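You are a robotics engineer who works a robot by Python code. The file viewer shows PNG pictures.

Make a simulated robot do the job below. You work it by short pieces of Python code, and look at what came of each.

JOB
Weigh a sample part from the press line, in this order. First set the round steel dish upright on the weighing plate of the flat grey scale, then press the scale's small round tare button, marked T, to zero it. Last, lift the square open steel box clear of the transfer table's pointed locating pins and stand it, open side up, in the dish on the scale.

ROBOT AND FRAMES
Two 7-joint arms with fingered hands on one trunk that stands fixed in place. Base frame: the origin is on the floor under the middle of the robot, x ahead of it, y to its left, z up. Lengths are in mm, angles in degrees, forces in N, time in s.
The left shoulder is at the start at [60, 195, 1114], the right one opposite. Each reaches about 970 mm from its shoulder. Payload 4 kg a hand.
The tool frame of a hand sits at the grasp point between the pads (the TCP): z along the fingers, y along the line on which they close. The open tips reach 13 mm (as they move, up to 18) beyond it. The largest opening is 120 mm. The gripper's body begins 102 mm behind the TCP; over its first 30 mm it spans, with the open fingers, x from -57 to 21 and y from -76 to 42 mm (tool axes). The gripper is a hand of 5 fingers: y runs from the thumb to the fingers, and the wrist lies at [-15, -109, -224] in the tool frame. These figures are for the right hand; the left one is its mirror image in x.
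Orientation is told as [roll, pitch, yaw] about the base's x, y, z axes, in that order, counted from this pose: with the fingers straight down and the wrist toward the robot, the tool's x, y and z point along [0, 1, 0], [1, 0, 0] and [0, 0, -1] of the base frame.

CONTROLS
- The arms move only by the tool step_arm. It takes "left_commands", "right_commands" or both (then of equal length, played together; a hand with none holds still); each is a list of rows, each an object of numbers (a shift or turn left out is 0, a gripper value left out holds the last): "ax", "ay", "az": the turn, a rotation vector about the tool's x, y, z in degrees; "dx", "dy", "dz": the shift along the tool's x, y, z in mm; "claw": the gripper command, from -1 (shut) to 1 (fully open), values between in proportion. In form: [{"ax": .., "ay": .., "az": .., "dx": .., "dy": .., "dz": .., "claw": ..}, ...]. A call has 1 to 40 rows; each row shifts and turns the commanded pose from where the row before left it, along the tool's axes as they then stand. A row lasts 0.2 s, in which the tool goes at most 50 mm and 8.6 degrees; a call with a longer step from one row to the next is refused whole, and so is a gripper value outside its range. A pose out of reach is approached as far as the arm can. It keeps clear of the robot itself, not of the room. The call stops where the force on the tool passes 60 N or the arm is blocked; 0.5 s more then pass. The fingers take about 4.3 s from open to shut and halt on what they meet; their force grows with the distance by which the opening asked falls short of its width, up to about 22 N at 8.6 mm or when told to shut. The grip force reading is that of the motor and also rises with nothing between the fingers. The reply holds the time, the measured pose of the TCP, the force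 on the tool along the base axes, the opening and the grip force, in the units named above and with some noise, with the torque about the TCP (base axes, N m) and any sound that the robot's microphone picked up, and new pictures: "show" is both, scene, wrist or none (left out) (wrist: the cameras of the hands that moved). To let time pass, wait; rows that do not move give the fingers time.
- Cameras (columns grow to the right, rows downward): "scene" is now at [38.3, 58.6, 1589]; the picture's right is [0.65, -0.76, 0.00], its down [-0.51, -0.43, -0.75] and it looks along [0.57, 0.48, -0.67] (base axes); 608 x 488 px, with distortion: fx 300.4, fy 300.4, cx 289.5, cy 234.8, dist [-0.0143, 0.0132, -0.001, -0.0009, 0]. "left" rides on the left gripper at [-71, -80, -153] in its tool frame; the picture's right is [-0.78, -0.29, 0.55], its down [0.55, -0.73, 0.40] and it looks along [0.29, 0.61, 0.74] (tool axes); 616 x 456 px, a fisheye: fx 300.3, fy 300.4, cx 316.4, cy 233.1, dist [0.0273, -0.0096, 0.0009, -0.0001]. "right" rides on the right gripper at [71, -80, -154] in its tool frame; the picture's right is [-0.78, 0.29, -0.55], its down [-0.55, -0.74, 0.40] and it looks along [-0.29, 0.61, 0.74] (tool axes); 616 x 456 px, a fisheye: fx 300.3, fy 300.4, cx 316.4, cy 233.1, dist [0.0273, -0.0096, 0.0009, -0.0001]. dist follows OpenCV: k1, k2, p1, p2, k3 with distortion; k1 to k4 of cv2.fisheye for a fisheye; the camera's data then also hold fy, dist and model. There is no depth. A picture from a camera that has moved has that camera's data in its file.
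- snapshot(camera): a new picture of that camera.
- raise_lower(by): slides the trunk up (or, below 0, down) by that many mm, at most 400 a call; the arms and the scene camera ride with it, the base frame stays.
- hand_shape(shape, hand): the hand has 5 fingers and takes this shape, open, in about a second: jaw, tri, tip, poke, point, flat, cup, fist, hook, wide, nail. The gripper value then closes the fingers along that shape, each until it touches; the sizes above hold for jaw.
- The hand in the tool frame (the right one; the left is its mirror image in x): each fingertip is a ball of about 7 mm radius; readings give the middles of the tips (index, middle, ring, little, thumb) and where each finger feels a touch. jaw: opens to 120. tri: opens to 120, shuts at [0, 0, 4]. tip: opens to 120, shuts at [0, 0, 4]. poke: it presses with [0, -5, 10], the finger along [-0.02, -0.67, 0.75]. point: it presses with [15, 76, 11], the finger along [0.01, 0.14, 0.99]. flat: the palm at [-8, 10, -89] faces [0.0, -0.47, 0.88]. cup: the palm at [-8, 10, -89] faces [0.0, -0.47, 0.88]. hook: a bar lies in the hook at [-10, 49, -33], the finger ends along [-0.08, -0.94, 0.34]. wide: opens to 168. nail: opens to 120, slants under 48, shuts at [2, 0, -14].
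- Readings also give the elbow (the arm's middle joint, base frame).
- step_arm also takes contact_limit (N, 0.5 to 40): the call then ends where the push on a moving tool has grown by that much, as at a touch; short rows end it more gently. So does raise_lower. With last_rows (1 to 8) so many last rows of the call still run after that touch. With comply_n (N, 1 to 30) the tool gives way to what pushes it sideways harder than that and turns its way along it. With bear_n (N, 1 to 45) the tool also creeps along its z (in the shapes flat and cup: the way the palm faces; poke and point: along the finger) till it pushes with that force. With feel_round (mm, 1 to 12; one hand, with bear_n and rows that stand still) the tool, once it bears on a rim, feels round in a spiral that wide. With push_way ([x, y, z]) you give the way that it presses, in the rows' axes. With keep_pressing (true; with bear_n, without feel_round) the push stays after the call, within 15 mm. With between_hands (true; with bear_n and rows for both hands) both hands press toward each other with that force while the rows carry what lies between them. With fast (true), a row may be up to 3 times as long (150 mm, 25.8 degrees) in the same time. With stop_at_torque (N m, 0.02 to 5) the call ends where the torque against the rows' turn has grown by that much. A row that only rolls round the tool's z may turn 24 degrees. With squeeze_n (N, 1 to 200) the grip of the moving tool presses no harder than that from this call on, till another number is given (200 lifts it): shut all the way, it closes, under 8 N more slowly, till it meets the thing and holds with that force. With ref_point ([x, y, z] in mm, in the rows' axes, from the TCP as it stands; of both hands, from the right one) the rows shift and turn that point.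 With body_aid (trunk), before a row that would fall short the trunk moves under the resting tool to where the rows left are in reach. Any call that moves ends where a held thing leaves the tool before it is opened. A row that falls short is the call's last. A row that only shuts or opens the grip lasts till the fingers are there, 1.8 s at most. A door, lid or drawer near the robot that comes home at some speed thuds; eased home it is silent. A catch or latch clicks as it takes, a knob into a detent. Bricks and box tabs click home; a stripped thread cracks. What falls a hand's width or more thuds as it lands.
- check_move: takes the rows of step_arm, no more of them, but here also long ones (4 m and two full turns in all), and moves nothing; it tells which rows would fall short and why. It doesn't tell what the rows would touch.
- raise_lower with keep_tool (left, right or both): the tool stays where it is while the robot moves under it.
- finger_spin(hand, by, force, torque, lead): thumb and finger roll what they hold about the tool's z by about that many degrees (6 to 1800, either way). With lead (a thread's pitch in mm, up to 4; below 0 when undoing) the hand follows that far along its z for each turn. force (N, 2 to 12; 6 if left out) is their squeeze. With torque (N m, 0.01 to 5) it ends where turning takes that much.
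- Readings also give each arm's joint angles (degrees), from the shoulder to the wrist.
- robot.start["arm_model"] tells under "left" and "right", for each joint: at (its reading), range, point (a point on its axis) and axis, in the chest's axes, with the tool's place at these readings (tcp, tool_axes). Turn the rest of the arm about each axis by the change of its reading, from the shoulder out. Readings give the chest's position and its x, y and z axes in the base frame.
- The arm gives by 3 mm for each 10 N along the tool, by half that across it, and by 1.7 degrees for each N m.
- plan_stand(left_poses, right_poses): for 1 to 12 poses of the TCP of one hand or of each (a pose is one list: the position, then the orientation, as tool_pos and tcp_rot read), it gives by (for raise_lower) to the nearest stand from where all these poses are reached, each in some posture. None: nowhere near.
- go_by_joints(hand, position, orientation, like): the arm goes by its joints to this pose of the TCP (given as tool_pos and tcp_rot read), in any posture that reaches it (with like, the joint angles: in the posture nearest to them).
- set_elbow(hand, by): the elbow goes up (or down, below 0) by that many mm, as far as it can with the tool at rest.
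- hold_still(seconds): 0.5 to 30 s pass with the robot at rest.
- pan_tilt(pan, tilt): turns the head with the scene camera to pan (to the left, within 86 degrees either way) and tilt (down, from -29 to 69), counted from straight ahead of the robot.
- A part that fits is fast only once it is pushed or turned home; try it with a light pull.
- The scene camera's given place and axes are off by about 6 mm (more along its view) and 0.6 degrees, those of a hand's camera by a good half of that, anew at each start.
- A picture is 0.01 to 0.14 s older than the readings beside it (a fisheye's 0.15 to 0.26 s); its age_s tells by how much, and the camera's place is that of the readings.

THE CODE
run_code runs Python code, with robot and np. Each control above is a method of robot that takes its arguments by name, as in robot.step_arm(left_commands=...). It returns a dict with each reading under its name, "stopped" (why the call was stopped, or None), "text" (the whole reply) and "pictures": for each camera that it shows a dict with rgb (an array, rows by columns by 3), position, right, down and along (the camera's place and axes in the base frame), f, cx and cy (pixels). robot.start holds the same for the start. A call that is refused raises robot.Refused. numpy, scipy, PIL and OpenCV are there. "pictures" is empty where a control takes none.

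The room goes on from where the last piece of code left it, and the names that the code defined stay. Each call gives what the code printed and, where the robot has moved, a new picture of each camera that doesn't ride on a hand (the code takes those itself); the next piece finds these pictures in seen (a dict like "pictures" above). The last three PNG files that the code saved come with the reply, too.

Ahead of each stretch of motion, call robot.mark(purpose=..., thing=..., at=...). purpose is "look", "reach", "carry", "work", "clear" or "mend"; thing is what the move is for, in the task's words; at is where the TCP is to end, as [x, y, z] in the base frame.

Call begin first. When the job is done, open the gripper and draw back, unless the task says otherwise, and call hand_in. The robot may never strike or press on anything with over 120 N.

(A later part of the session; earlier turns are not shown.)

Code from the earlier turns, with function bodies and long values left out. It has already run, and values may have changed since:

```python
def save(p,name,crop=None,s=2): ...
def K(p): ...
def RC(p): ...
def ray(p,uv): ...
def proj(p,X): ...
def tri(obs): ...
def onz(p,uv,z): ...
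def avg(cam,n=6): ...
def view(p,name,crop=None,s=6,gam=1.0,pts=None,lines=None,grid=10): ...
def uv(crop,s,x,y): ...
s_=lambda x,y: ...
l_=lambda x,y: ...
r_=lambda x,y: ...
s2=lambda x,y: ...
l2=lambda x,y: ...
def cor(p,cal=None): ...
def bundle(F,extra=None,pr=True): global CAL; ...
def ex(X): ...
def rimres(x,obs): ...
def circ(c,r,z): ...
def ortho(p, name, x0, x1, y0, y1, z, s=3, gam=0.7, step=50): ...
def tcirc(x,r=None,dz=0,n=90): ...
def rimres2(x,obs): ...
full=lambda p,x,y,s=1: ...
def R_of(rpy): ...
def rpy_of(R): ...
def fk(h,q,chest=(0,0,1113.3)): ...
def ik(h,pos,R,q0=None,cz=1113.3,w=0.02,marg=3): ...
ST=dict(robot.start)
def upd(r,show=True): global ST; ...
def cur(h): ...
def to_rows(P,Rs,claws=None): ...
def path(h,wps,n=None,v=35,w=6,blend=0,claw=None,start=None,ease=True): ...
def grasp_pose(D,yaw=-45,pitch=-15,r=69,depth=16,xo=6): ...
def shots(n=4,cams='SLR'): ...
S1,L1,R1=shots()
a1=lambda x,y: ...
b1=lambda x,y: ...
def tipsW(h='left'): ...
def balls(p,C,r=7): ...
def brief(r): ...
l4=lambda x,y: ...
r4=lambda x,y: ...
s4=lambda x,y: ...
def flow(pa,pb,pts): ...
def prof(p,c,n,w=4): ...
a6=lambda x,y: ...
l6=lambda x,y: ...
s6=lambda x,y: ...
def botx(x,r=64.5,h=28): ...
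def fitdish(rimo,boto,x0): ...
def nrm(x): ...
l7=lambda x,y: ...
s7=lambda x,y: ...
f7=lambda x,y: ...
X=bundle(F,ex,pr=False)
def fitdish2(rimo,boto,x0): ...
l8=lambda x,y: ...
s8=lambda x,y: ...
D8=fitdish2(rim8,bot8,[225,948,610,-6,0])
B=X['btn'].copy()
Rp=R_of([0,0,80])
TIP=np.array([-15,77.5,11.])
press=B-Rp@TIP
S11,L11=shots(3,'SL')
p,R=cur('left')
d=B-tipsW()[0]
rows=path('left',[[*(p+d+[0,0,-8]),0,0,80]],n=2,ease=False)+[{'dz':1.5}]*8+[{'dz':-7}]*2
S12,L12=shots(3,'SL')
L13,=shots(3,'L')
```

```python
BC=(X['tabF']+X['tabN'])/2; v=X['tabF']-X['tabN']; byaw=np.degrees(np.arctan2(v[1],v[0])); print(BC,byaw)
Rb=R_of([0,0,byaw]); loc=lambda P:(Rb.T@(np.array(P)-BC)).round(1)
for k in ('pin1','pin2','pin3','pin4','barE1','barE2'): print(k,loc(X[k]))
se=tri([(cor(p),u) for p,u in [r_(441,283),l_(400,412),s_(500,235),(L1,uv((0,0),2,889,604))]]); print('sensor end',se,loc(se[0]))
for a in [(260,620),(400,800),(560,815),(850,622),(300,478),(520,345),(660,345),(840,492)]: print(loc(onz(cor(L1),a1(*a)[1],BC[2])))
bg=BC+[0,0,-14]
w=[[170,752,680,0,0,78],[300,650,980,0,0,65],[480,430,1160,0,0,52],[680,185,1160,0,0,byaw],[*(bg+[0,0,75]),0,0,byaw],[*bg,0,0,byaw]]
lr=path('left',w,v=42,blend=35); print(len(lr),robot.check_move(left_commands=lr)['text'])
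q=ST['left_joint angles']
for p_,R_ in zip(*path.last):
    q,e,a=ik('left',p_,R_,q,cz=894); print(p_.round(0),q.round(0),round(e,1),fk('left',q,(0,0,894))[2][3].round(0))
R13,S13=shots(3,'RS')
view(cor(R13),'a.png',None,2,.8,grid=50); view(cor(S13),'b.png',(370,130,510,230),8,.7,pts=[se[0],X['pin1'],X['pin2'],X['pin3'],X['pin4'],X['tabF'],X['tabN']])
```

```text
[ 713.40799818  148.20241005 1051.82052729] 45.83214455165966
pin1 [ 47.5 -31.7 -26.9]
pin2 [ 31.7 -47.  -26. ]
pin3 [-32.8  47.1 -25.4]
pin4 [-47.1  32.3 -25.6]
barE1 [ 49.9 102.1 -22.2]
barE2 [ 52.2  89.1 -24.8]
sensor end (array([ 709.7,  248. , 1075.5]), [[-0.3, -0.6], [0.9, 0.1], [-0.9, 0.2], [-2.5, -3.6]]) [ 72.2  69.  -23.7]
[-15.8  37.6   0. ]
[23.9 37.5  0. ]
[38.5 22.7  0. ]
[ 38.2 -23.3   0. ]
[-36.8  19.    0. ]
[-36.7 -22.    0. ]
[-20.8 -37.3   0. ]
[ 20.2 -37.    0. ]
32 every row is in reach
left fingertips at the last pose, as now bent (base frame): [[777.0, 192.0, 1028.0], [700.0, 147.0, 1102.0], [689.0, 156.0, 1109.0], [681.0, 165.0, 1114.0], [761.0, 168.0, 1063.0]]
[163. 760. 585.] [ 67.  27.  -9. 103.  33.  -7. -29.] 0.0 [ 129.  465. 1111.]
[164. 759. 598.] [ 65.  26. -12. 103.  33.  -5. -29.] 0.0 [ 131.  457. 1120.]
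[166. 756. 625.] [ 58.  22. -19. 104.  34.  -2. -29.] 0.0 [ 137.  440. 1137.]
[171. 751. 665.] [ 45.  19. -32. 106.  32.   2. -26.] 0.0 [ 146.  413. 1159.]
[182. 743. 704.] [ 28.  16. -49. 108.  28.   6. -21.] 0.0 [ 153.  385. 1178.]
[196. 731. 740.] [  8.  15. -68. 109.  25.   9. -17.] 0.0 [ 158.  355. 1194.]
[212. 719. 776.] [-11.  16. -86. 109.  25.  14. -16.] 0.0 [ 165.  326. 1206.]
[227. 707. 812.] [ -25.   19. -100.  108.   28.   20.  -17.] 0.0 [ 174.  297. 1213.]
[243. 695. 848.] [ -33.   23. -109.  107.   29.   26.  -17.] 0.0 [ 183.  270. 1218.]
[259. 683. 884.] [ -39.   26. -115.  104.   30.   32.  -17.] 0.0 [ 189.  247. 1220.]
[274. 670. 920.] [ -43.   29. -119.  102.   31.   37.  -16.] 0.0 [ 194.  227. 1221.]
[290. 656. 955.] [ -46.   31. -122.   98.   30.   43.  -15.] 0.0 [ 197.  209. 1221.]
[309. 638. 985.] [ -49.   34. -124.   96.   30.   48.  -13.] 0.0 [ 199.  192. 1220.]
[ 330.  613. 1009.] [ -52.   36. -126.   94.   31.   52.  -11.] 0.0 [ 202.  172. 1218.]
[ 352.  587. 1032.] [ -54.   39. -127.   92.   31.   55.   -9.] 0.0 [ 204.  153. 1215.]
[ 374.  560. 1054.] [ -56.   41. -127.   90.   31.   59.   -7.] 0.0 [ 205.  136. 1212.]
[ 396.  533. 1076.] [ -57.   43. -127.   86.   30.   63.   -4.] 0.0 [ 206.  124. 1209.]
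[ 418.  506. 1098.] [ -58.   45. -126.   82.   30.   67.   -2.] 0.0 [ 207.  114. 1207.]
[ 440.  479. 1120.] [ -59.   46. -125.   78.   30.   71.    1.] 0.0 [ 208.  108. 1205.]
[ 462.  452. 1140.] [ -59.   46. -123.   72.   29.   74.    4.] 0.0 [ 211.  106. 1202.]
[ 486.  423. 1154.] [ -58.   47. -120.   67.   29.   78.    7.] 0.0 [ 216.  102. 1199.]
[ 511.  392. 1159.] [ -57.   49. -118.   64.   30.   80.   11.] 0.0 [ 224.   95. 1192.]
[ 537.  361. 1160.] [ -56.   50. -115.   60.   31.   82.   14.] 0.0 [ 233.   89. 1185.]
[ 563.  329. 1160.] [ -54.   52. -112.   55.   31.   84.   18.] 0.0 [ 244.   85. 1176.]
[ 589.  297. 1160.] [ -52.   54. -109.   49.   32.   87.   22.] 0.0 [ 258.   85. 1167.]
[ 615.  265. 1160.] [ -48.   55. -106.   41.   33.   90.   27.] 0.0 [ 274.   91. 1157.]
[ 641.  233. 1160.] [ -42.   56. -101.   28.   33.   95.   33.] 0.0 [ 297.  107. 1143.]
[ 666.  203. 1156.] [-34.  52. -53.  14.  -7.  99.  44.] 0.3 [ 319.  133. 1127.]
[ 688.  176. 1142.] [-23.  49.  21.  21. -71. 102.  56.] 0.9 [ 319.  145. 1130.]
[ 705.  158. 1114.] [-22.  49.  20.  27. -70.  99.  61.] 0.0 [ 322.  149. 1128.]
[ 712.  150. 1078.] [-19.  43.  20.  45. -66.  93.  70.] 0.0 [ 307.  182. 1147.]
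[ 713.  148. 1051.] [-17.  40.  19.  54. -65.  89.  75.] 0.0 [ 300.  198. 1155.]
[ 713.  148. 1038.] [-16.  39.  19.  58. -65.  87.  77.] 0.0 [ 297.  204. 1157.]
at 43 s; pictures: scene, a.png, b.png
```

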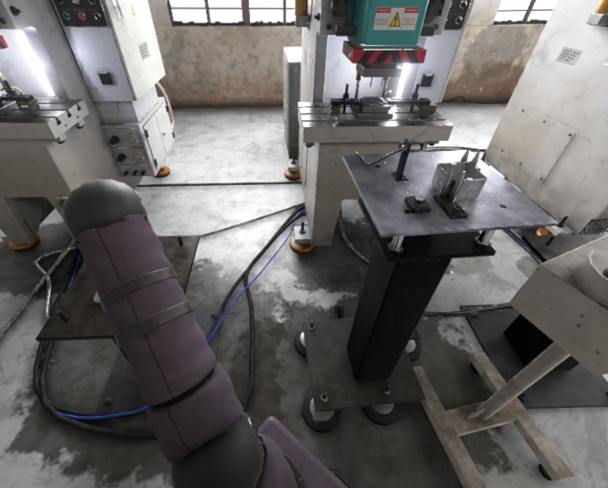

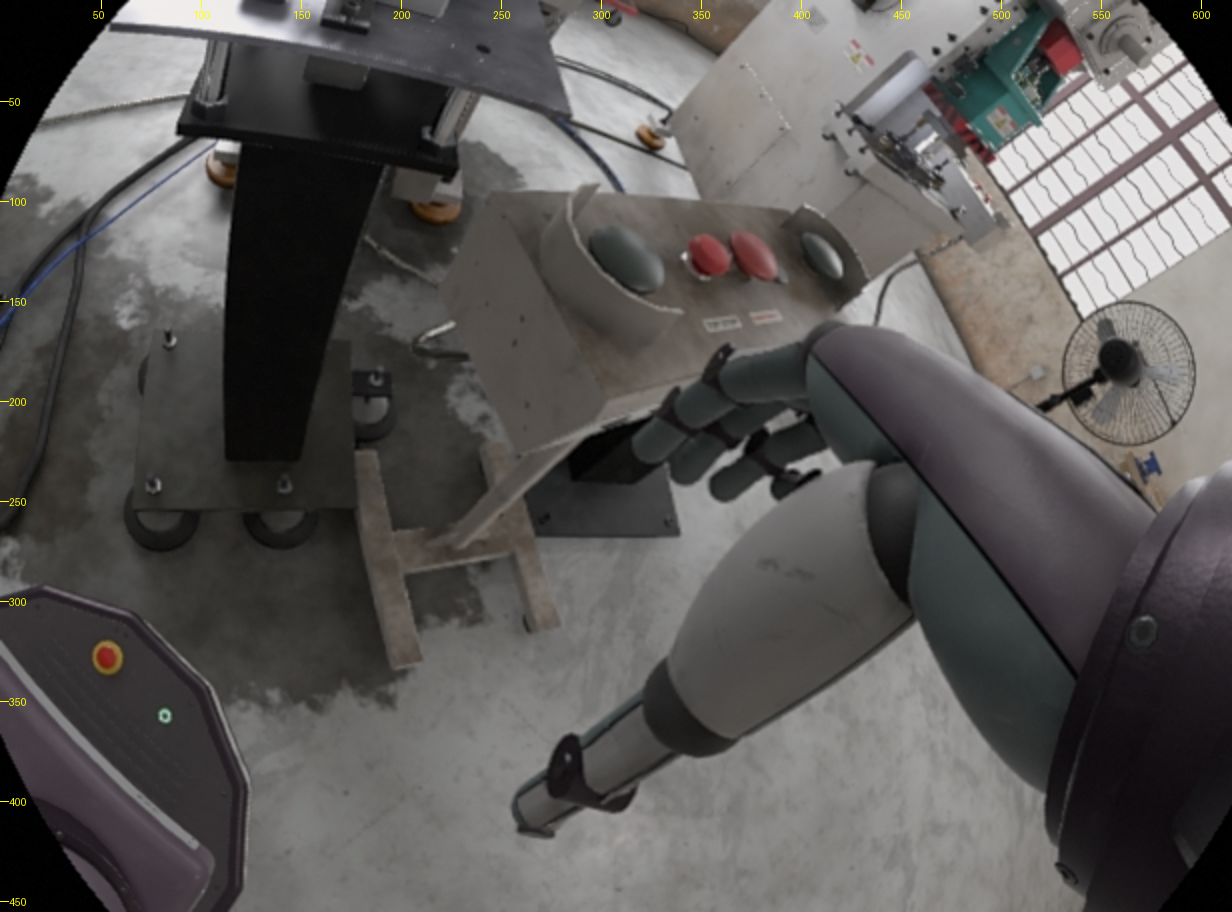

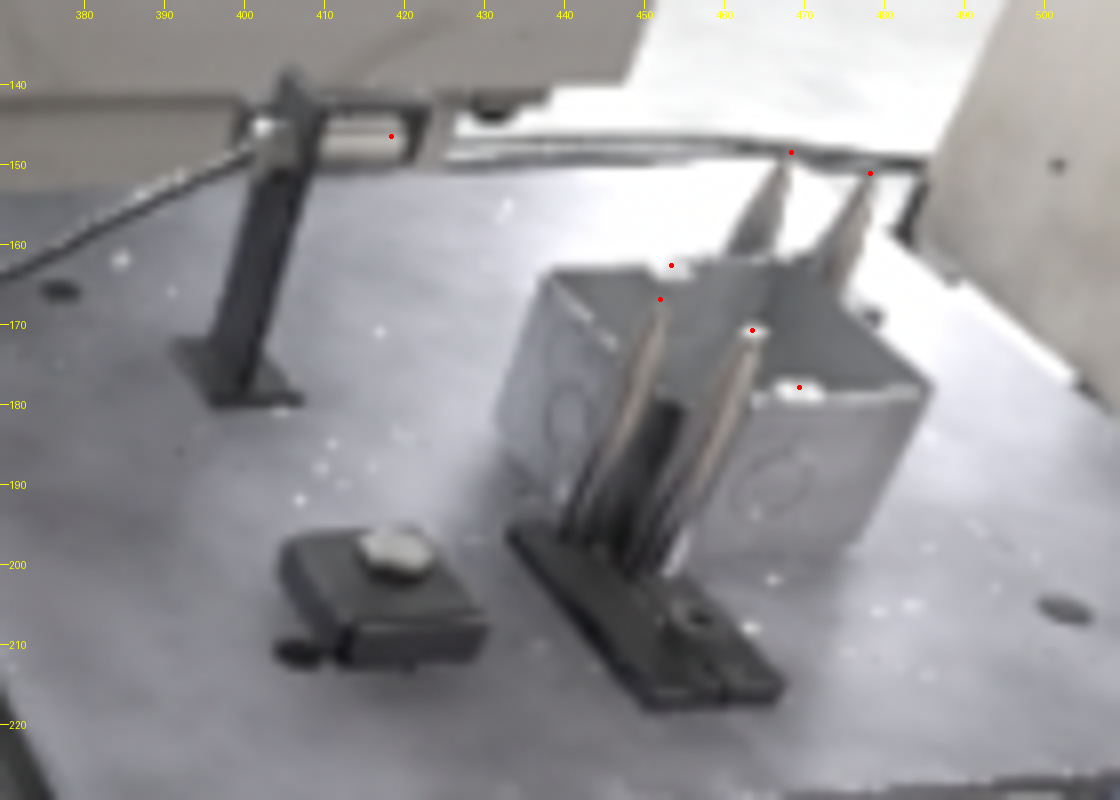

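```python
for cz in (894,954,994,1034):
    for ps,q0 in (([713,148,1130,0,0,46],[-25,42,0,60,-55,80,75]),([233.5,945,615,0,0,80],[65,50,-10,50,0,15,0]),([233.5,945,700,0,0,80],[65,50,-10,50,0,15,0])):
        q,e,a=ik('left',np.array(ps[:3]),R_of(ps[3:]),q0,cz=cz); print(cz,ps,q.round(0),round(e,1))
```

```text
894 [713, 148, 1130, 0, 0, 46] [-20.  53.  41.  22. -89. 103.  60.] 10.0
894 [233.5, 945, 615, 0, 0, 80] [ 64.  50. -17.  54.   2.  21.  10.] 0.0
894 [233.5, 945, 700, 0, 0, 80] [ 62.  42. -17.  56.  -0.  28.  10.] 0.0
954 [713, 148, 1130, 0, 0, 46] [-26.  42.   2.  46. -54.  88.  69.] 0.0
954 [233.5, 945, 615, 0, 0, 80] [ 65.  57. -17.  51.   2.  18.  10.] 0.0
954 [233.5, 945, 700, 0, 0, 80] [ 63.  47. -17.  55.   1.  23.  10.] 0.0
994 [713, 148, 1130, 0, 0, 46] [-25.  39.   1.  58. -54.  81.  75.] 0.0
994 [233.5, 945, 615, 0, 0, 80] [ 66.  62. -16.  47.   2.  16.  11.] 0.0
994 [233.5, 945, 700, 0, 0, 80] [ 64.  52. -17.  54.   2.  20.  10.] 0.0
1034 [713, 148, 1130, 0, 0, 46] [-25.  37.  -1.  67. -54.  76.  80.] 0.0
1034 [233.5, 945, 615, 0, 0, 80] [ 68.  68. -15.  41.   0.  16.  12.] 0.0
1034 [233.5, 945, 700, 0, 0, 80] [ 65.  56. -17.  51.   2.  18.  10.] 0.0
at 43 s; pictures: none, as the robot has not moved
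```

```python
p,R=cur('left')
robot.mark(purpose='clear',thing='tare button',at=[float(v) for v in p+[0,0,100]])
r=upd(robot.raise_lower(by=100),False); print(r['stopped'],r['left_tool_pos'])
bg=BC+[0,0,-15]+1.5*Rb[:,0]
robot.mark(purpose='reach',thing='square open steel box',at=[float(v) for v in bg+[0,0,72]])
r=upd(robot.hand_shape(shape='jaw',hand='left'),False); print(r['stopped'],r['left_opening'])
L14,=shots(3,'L'); view(cor(L14),'c.png',(200,60,500,330),3.5,.8,lines=[circ(D8,74.2,610)])
w=[[330,660,960,0,0,66],[500,420,1145,0,0,53],[690,165,1145,0,0,byaw],[*(bg+[0,0,72]),0,0,byaw]]
lr=path('left',w,v=42,blend=30,claw=0.62); c=robot.check_move(left_commands=lr); print(len(lr),c['text'])
print(np.round(path.last[0])[-14:])
if c['text'].startswith('every'):
    r=brief(robot.step_arm(left_commands=lr+[{'dx':0}]))
    S15,L15=shots(3,'SL')
    def sq(c,R,h,z): return np.array([[a*h,b*h,z] for a,b in [(1,1),(1,-1),(-1,-1),(-1,1),(1,1)]])@R.T+c
    view(cor(L15),'a.png',(220,130,520,430),3.6,.8,lines=[sq(BC,Rb,37.5,0)]+balls(cor(L15),tipsW()),pts=[X[k] for k in ('pin1','pin2','pin3','pin4','tabF','tabN','barE1','barE2')])
    view(cor(S15),'b.png',(370,110,510,250),7,.7,lines=[sq(BC,Rb,37.5,0)]+balls(cor(S15),tipsW()))
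```

```text
None [161.1, 762.6, 682.7]
None 110.8
27 every row is in reach
left fingertips at the last pose, as now bent (base frame): [[764.0, 191.0, 1101.0], [752.0, 203.0, 1101.0], [741.0, 215.0, 1105.0], [729.0, 225.0, 1123.0], [666.0, 100.0, 1104.0]]
[[ 431.  517. 1070.]
 [ 452.  488. 1093.]
 [ 472.  459. 1115.]
 [ 494.  429. 1134.]
 [ 517.  398. 1143.]
 [ 542.  364. 1145.]
 [ 567.  331. 1145.]
 [ 592.  297. 1145.]
 [ 617.  263. 1145.]
 [ 642.  230. 1145.]
 [ 667.  197. 1144.]
 [ 691.  169. 1134.]
 [ 705.  155. 1118.]
 [ 712.  149. 1109.]]
t: 53.3
left_tool_pos: [712.7, 147.3, 1104.8]
left_tcp_rot: [0.4, 0.0, 45.6]
left_contact_force: [0.0, 0.2, 0.9]
left_ft_torque: [0.05, 0.03, -0.02]
left_opening: 97.9
left_grip_force: 0.1
left_shape: jaw
left_fingertips: [[-6.3, 55.7, 5.7], [10.6, 56.2, 5.2], [27.6, 57.4, -0.5], [42.9, 59.6, -14.3], [-0.2, -55.5, 4.8]]
left_joint angles: [-49.8, 69.2, -92.7, 46.5, 31.5, 76.9, 40.2]
left_elbow: [301.4, 23.7, 1190.4]
left joints allow a turn about the tool's z of: [110.0, -20.0]
trunk travel left (down, up): [-416.0, 174.0]
chest position: [1.2, -1.3, 993.7] 
stopped: None
at 53 s; pictures: scene, c.png, a.png, b.png
```

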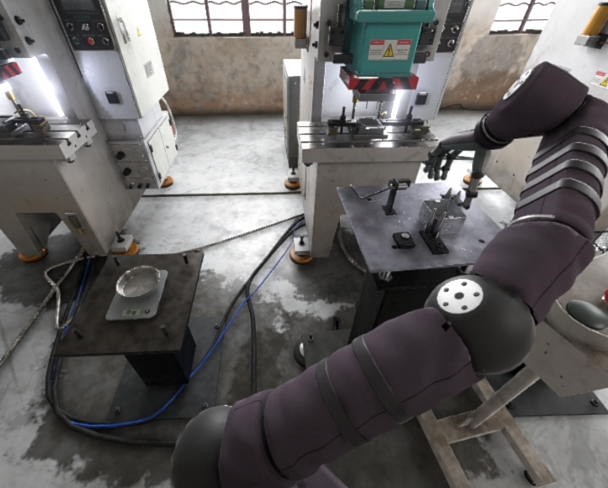

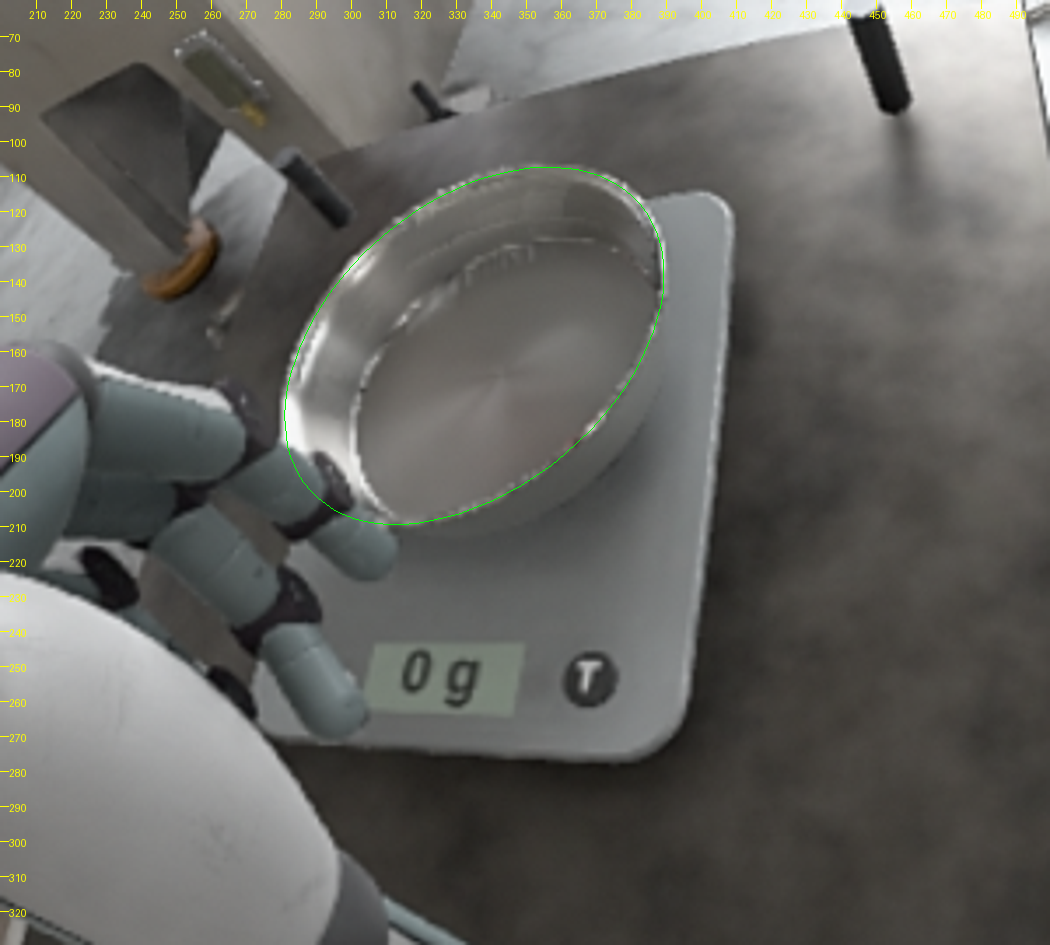

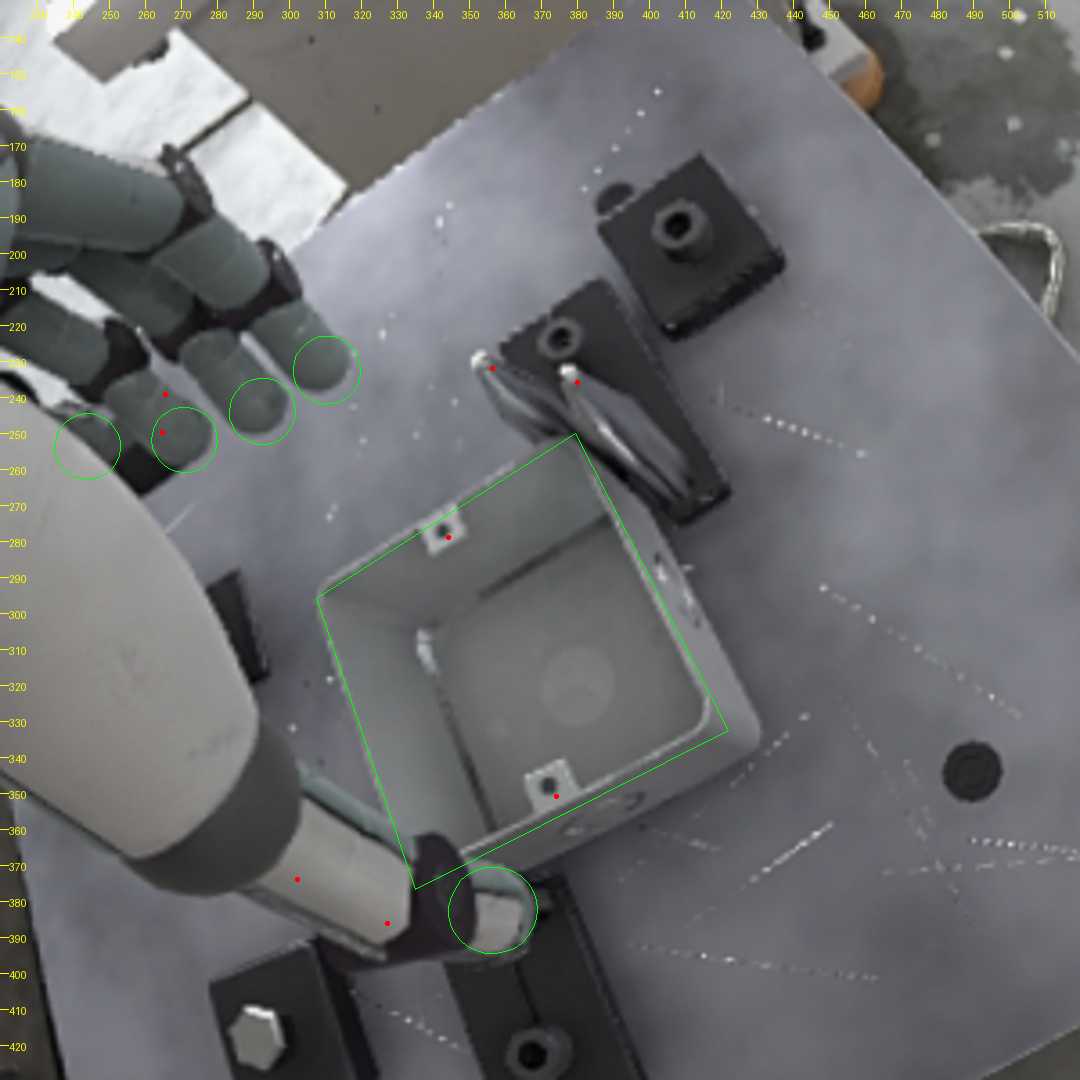

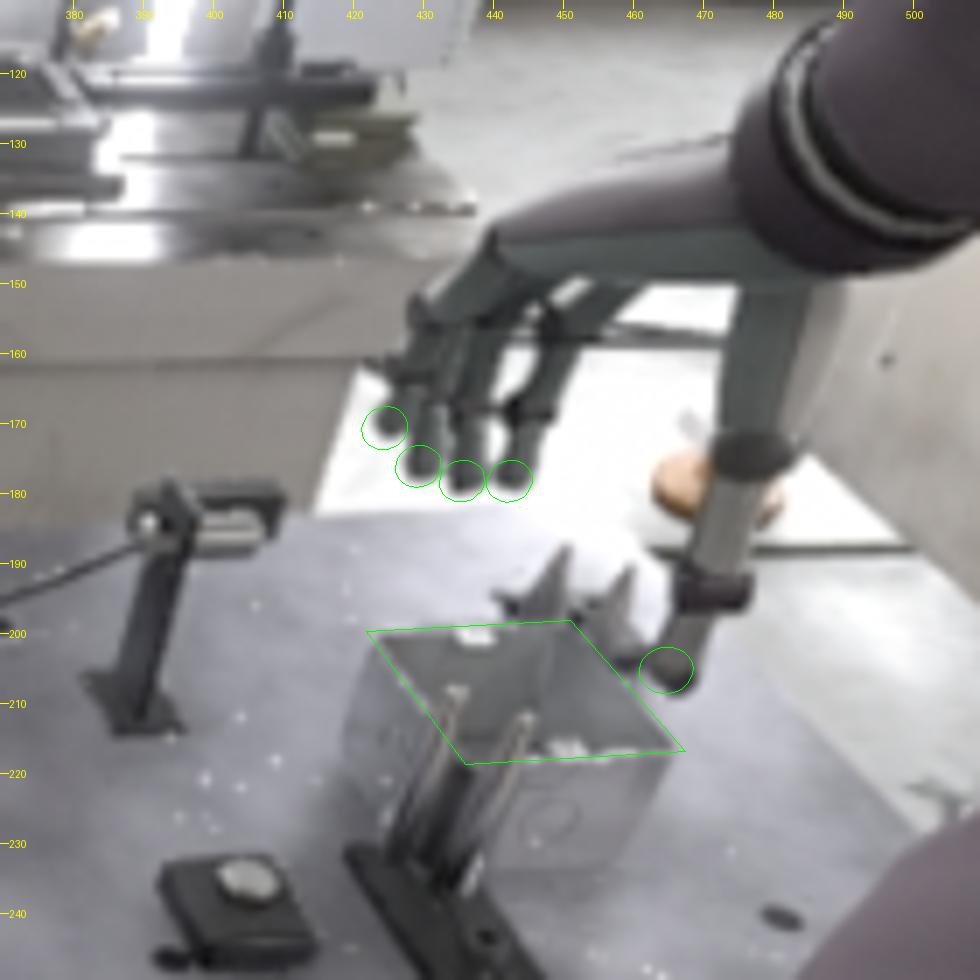

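```python
l15=lambda x,y:(L15,uv((220,130),3.6,x,y))
tF=onz(cor(L15),l15(443,530)[1],1053); tN=onz(cor(L15),l15(549,786)[1],1053); print(tF,tN,np.degrees(np.arctan2(*(tF-tN)[[1,0]])))
BC2=(tF+tN)/2; print(BC2,loc(BC2))
bg=(BC2+BC)/2+[0,0,-15]+1.5*Rb[:,0]
robot.mark(purpose='reach',thing='square open steel box',at=[float(v) for v in bg])
r=brief(robot.step_arm(left_commands=path('left',[[*bg,0,0,byaw]],v=15)+[{'dx':0}])); print(bg)
S16,L16=shots(3,'SL')
view(cor(L16),'a.png',(220,130,520,430),3.6,.8,lines=[sq(BC,Rb,37.5,0)]+balls(cor(L16),tipsW()),pts=[X[k] for k in ('pin1','pin2','pin3','pin4','tabF','tabN','barE1','barE2')])
view(cor(S16),'b.png',(370,130,510,260),7,.7,lines=[sq(BC,Rb,37.5,0)]+balls(cor(S16),tipsW()))
print([loc(t) for t in tipsW()])
```

```text
[ 737.34412323  172.84072055 1053.        ] [ 692.21989185  126.65563014 1053.        ] 45.665649568413414
[ 714.78200754  149.74817534 1053.        ] [ 0.1  2.1 -1.2]
t: 55.2
left_tool_pos: [713.6, 149.7, 1039.5]
left_tcp_rot: [0.0, 0.2, 46.0]
left_contact_force: [-0.2, -0.1, 0.0]
left_ft_torque: [0.01, -0.02, -0.01]
left_opening: 97.9
left_grip_force: 0.0
left_shape: jaw
left_fingertips: [[-6.3, 55.7, 5.7], [10.6, 56.2, 5.2], [27.6, 57.4, -0.5], [42.9, 59.6, -14.3], [-0.2, -55.5, 4.8]]
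left_joint angles: [-53.7, 74.0, -93.2, 59.2, 35.6, 67.7, 38.6]
left_elbow: [292.2, -5.0, 1172.9]
left joints allow a turn about the tool's z of: [120.0, -40.0]
trunk travel left (down, up): [-416.0, 174.0]
chest position: [1.2, -1.4, 993.3] 
stopped: None
[ 713.01905042  150.02043688 1037.41026365]
[array([-5.2, 56.9, 18.2]), array([11.7, 57.4, 17.7]), array([28.7, 58.5, 12. ]), array([44. , 60.7, -1.8]), array([  0.5, -54.3,  16.9])]
at 55 s; pictures: scene, a.png, b.png
```

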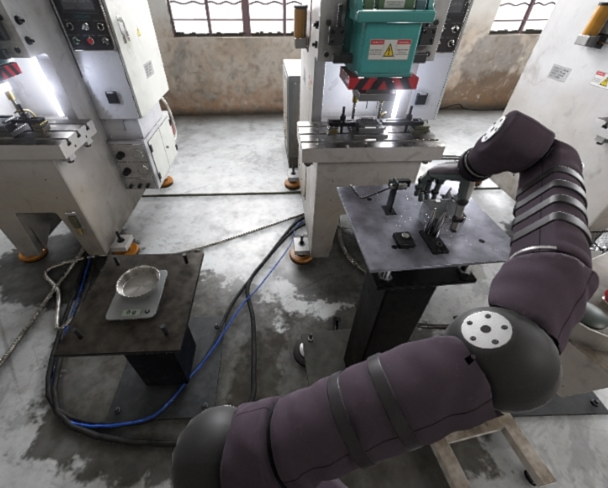

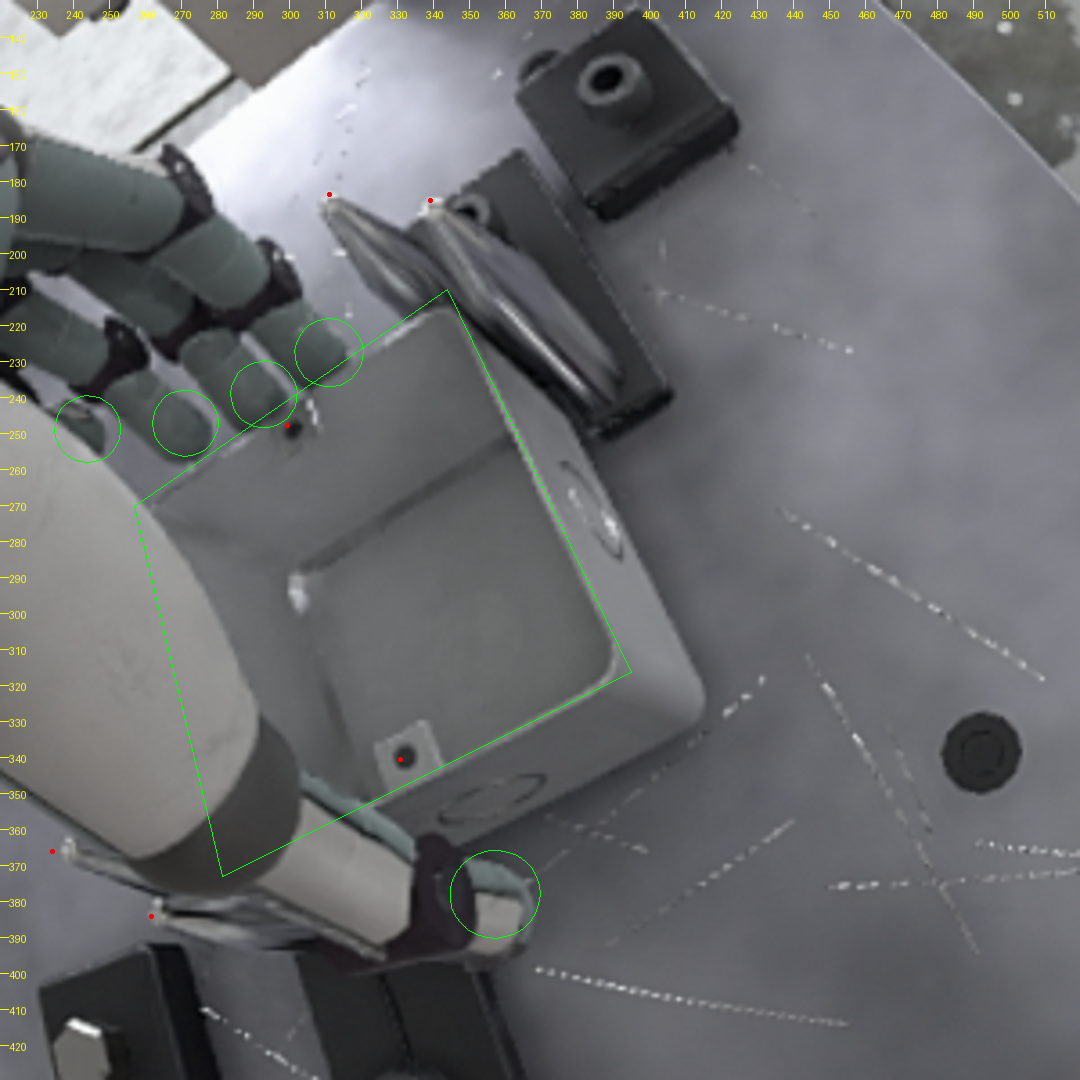

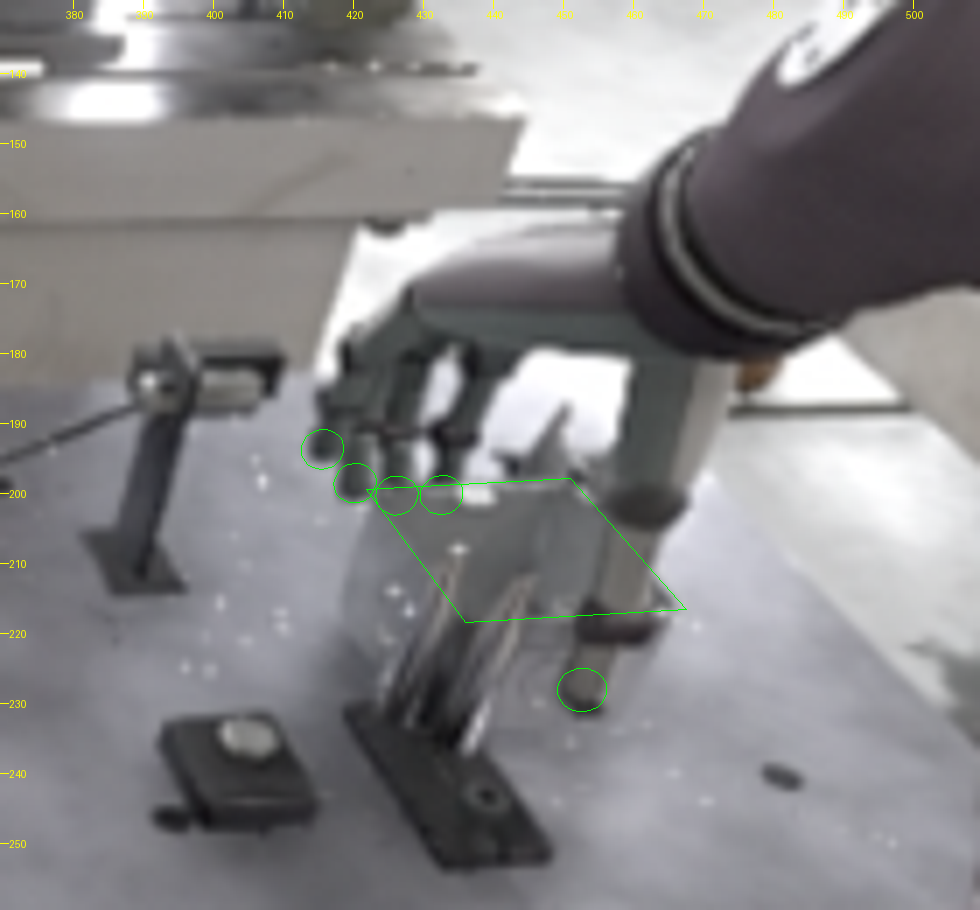

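```python
r=brief(robot.step_arm(left_commands=[{'dz':2,'dy':-0.7,'claw':0.0},{'claw':-0.02},{'dx':0},{'dx':0}]))
L17,=shots(3,'L')
view(cor(L17),'a.png',(220,130,520,430),3.6,.8,lines=[sq(BC,Rb,37.5,0)]+balls(cor(L17),tipsW()))
print([loc(t) for t in tipsW()])
```

```text
t: 56.6
left_tool_pos: [713.4, 149.2, 1036.8]
left_tcp_rot: [0.0, 0.2, 46.0]
left_contact_force: [0.8, 0.5, 0.4]
left_mean force: [-0.07, 0.24, 0.42]
left_ft_torque: [-0.02, -0.01, -0.01]
left_opening: 71.1
left_grip_force: 22.1
left_shape: jaw
left_fingertips: [[-6.5, 42.6, 4.6], [11.3, 41.8, 4.8], [28.5, 42.3, 0.3], [42.9, 39.6, -14.9], [-0.3, -42.2, 5.0]]
left_touch: [[-6.6, 38.4, 4.6], [10.9, 37.5, 4.4], [27.7, 36.9, 0.2], -, [-1.4, -37.0, 5.3]]
left_joint angles: [-53.8, 74.1, -93.1, 59.5, 35.6, 67.5, 38.6]
left_elbow: [291.3, -6.7, 1174.4]
left joints allow a turn about the tool's z of: [120.0, -40.0]
trunk travel left (down, up): [-416.0, 174.0]
chest position: [1.2, -1.4, 993.3] 
stopped: None
[array([-5.7, 43.3, 19.8]), array([12.1, 42.5, 20. ]), array([29.3, 42.9, 15.5]), array([43.7, 40.2,  0.3]), array([  0.3, -41.5,  19.9])]
at 57 s; pictures: scene, a.png
```

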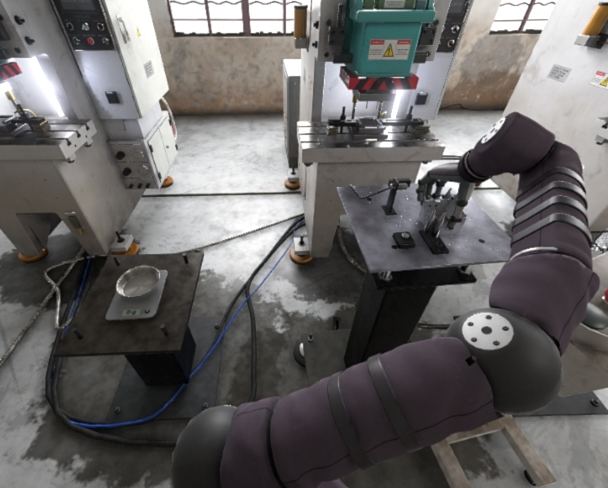

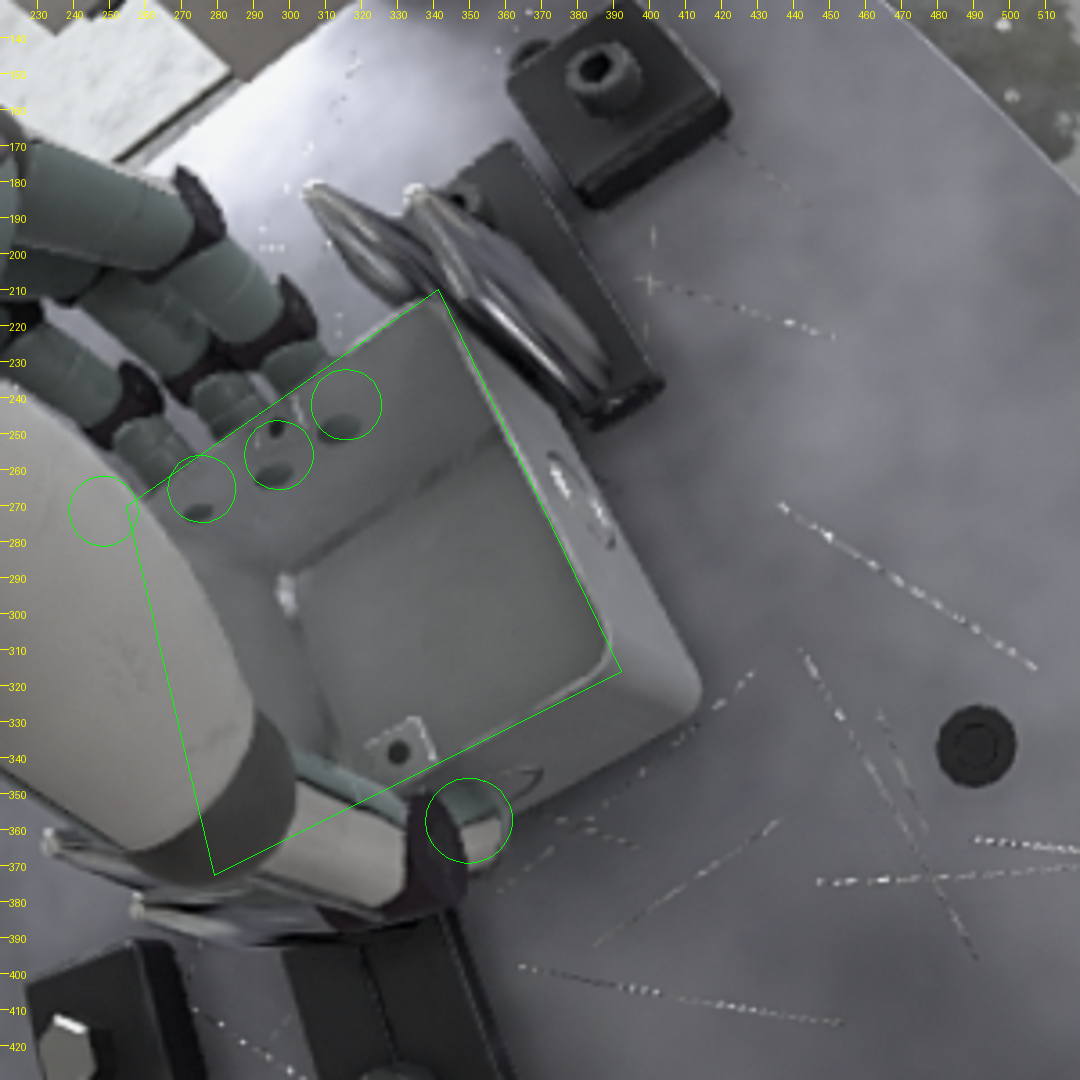

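```python
p,R=cur('left'); PG=p.copy()
top=p+[0,0,102]
lr=path('left',[[*top,*rpy_of(R)]],n=17); c=robot.check_move(left_commands=lr); print(c['text'])
if c['text'].startswith('every'):
    robot.mark(purpose='carry',thing='square open steel box',at=[float(v) for v in top])
    r=brief(robot.step_arm(left_commands=lr,contact_limit=12))
    S18,L18=shots(3,'SL'); p,R=cur('left')
    ln=[sq(BC+p-PG,Rb,37.5,0),sq(BC+p-PG,Rb,37.5,50)]
    view(cor(L18),'a.png',(220,130,520,430),3.6,.8,lines=ln)
    view(cor(S18),'b.png',(370,110,510,250),7,.7,lines=ln)
```

```text
every row is in reach
left fingertips at the last pose, as now bent (base frame): [[746.0, 176.0, 1134.0], [734.0, 188.0, 1134.0], [722.0, 199.0, 1139.0], [710.0, 208.0, 1154.0], [684.0, 119.0, 1134.0]]
t: 61.4
left_tool_pos: [711.1, 149.9, 1139.6]
left_tcp_rot: [-0.1, 0.0, 46.0]
left_contact_force: [-0.4, 0.4, -0.5]
left_ft_torque: [0.0, 0.01, 0.01]
left_opening: 68.1
left_grip_force: 22.3
left_shape: jaw
left_fingertips: [[-6.5, 42.6, 4.6], [11.3, 41.8, 4.8], [27.2, 42.5, 0.0], [42.9, 39.6, -14.9], [-0.7, -41.8, 4.4]]
left_touch: [[-5.8, 37.1, 5.2], [11.0, 37.1, 5.6], [27.2, 36.7, 0.7], -, [-0.3, -37.4, 3.6]]
left_joint angles: [-46.8, 66.3, -90.9, 38.7, 29.0, 82.0, 41.9]
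left_elbow: [307.7, 45.9, 1199.6]
left joints allow a turn about the tool's z of: [100.0, -20.0]
trunk travel left (down, up): [-416.0, 174.0]
chest position: [1.3, -1.3, 993.3] 
stopped: None
at 61 s; pictures: scene, a.png, b.png
```

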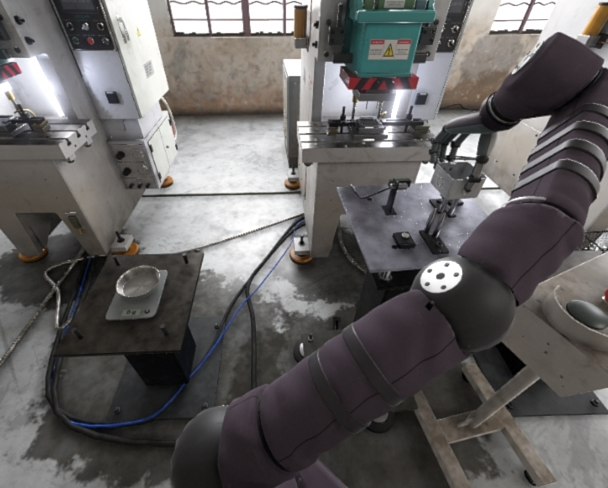

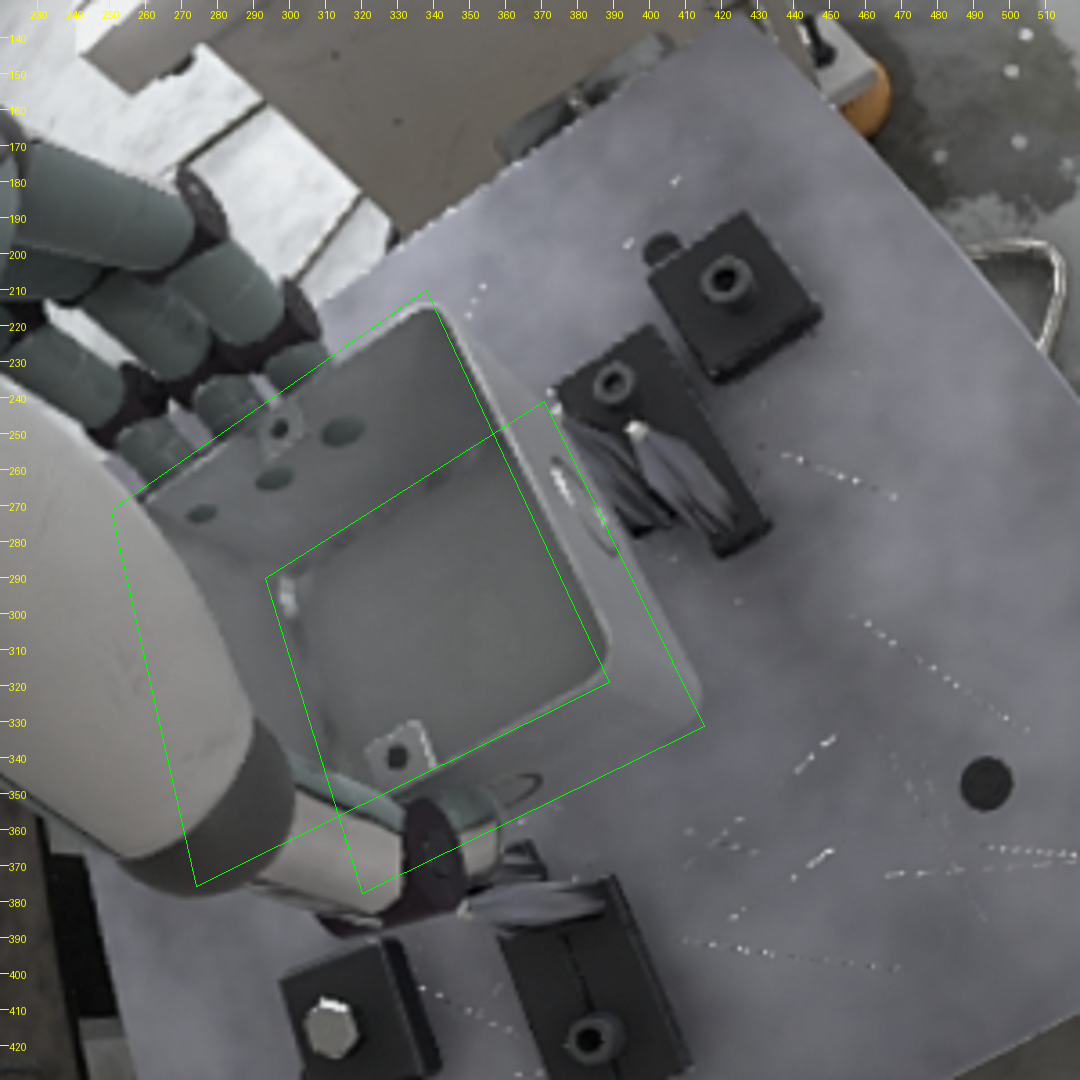

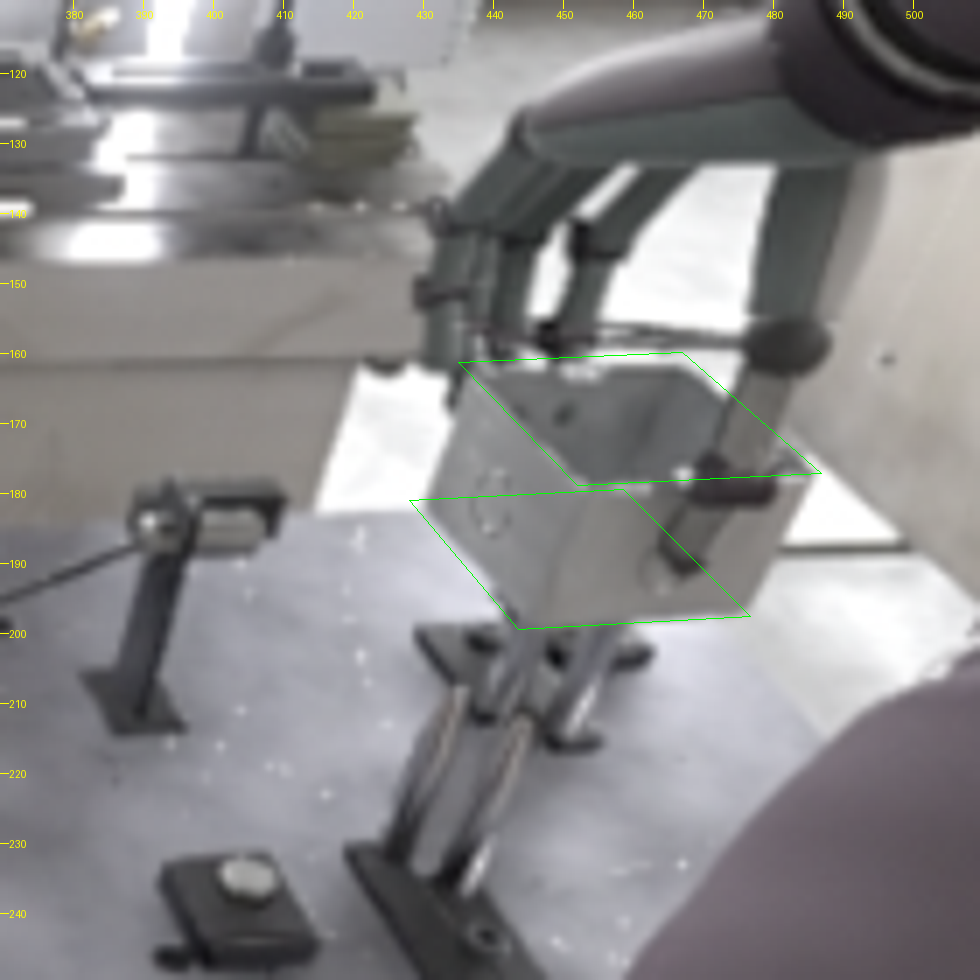

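```python
DC=np.array([D8[0],D8[1],610.]); Rq=R_of([0,0,80])
pl=DC+[0,0,4.5]+0.8*Rq[:,0]
w=[[620,200,1152,0,0,48],[490,420,1140,0,0,55],[330,770,930,0,0,72],[*(pl+[3,-10,120]),0,0,80],[*(pl+[0,0,48]),0,0,80]]
lr=path('left',w,v=38,blend=30); print(np.round(path.last[0]).tolist())
c=robot.check_move(left_commands=lr+[{'dz':25},{'dz':30}]); print(len(lr),c['text'])
if c['text'].startswith('every'):
    robot.mark(purpose='carry',thing='square open steel box',at=[float(v) for v in pl+[0,0,48]])
    r=brief(robot.step_arm(left_commands=lr+[{'dx':0}]))
    S19,L19=shots(3,'SL'); p,R=cur('left')
    ln=[sq(p-0.8*R[:,0],R,37.5,-15),sq(p-0.8*R[:,0],R,37.5,35),circ(DC,74.2,610),circ(DC,63,580)]
    view(cor(L19),'a.png',(220,130,520,456),3.4,.8,lines=ln,pts=[B])
```

```text
[[711.0, 150.0, 1140.0], [701.0, 156.0, 1141.0], [679.0, 168.0, 1144.0], [648.0, 186.0, 1148.0], [620.0, 209.0, 1150.0], [599.0, 237.0, 1150.0], [579.0, 269.0, 1148.0], [561.0, 300.0, 1147.0], [542.0, 332.0, 1145.0], [523.0, 364.0, 1143.0], [505.0, 396.0, 1140.0], [488.0, 426.0, 1132.0], [473.0, 456.0, 1118.0], [460.0, 486.0, 1100.0], [446.0, 515.0, 1083.0], [433.0, 545.0, 1065.0], [419.0, 574.0, 1047.0], [406.0, 604.0, 1030.0], [393.0, 633.0, 1012.0], [379.0, 663.0, 994.0], [366.0, 692.0, 977.0], [352.0, 722.0, 959.0], [339.0, 750.0, 940.0], [326.0, 777.0, 919.0], [313.0, 800.0, 894.0], [300.0, 823.0, 868.0], [287.0, 845.0, 841.0], [274.0, 868.0, 815.0], [262.0, 890.0, 788.0], [249.0, 912.0, 761.0], [240.0, 929.0, 732.0], [235.0, 939.0, 699.0], [233.0, 943.0, 674.0], [233.0, 945.0, 662.0]]
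33 every row is in reach
left fingertips at the last pose, as now bent (base frame): [[248.0, 985.0, 600.0], [231.0, 988.0, 600.0], [216.0, 990.0, 605.0], [200.0, 991.0, 620.0], [229.0, 903.0, 601.0]]
t: 69.1
left_tool_pos: [233.4, 944.7, 659.3]
left_tcp_rot: [-0.3, 0.0, 79.9]
left_contact_force: [-0.6, 0.0, -1.5]
left_ft_torque: [0.0, 0.01, -0.03]
left_opening: 68.2
left_grip_force: 22.1
left_shape: jaw
left_fingertips: [[-6.5, 42.6, 4.6], [11.6, 41.7, 3.4], [27.2, 42.5, 0.0], [42.9, 39.6, -14.9], [-0.1, -42.3, 3.8]]
left_touch: [[-6.1, 36.8, 4.8], [9.8, 36.3, 4.2], [27.0, 37.0, -0.3], -, [-0.4, -37.8, 4.1]]
left_joint angles: [57.9, 61.8, -40.2, 44.5, 40.1, 25.5, -9.9]
left_elbow: [213.7, 514.6, 1026.9]
left joints allow a turn about the tool's z of: [40.0, -50.0]
trunk travel left (down, up): [-416.0, 174.0]
chest position: [1.3, 2.2, 993.8] 
stopped: None
at 69 s; pictures: scene, a.png
```

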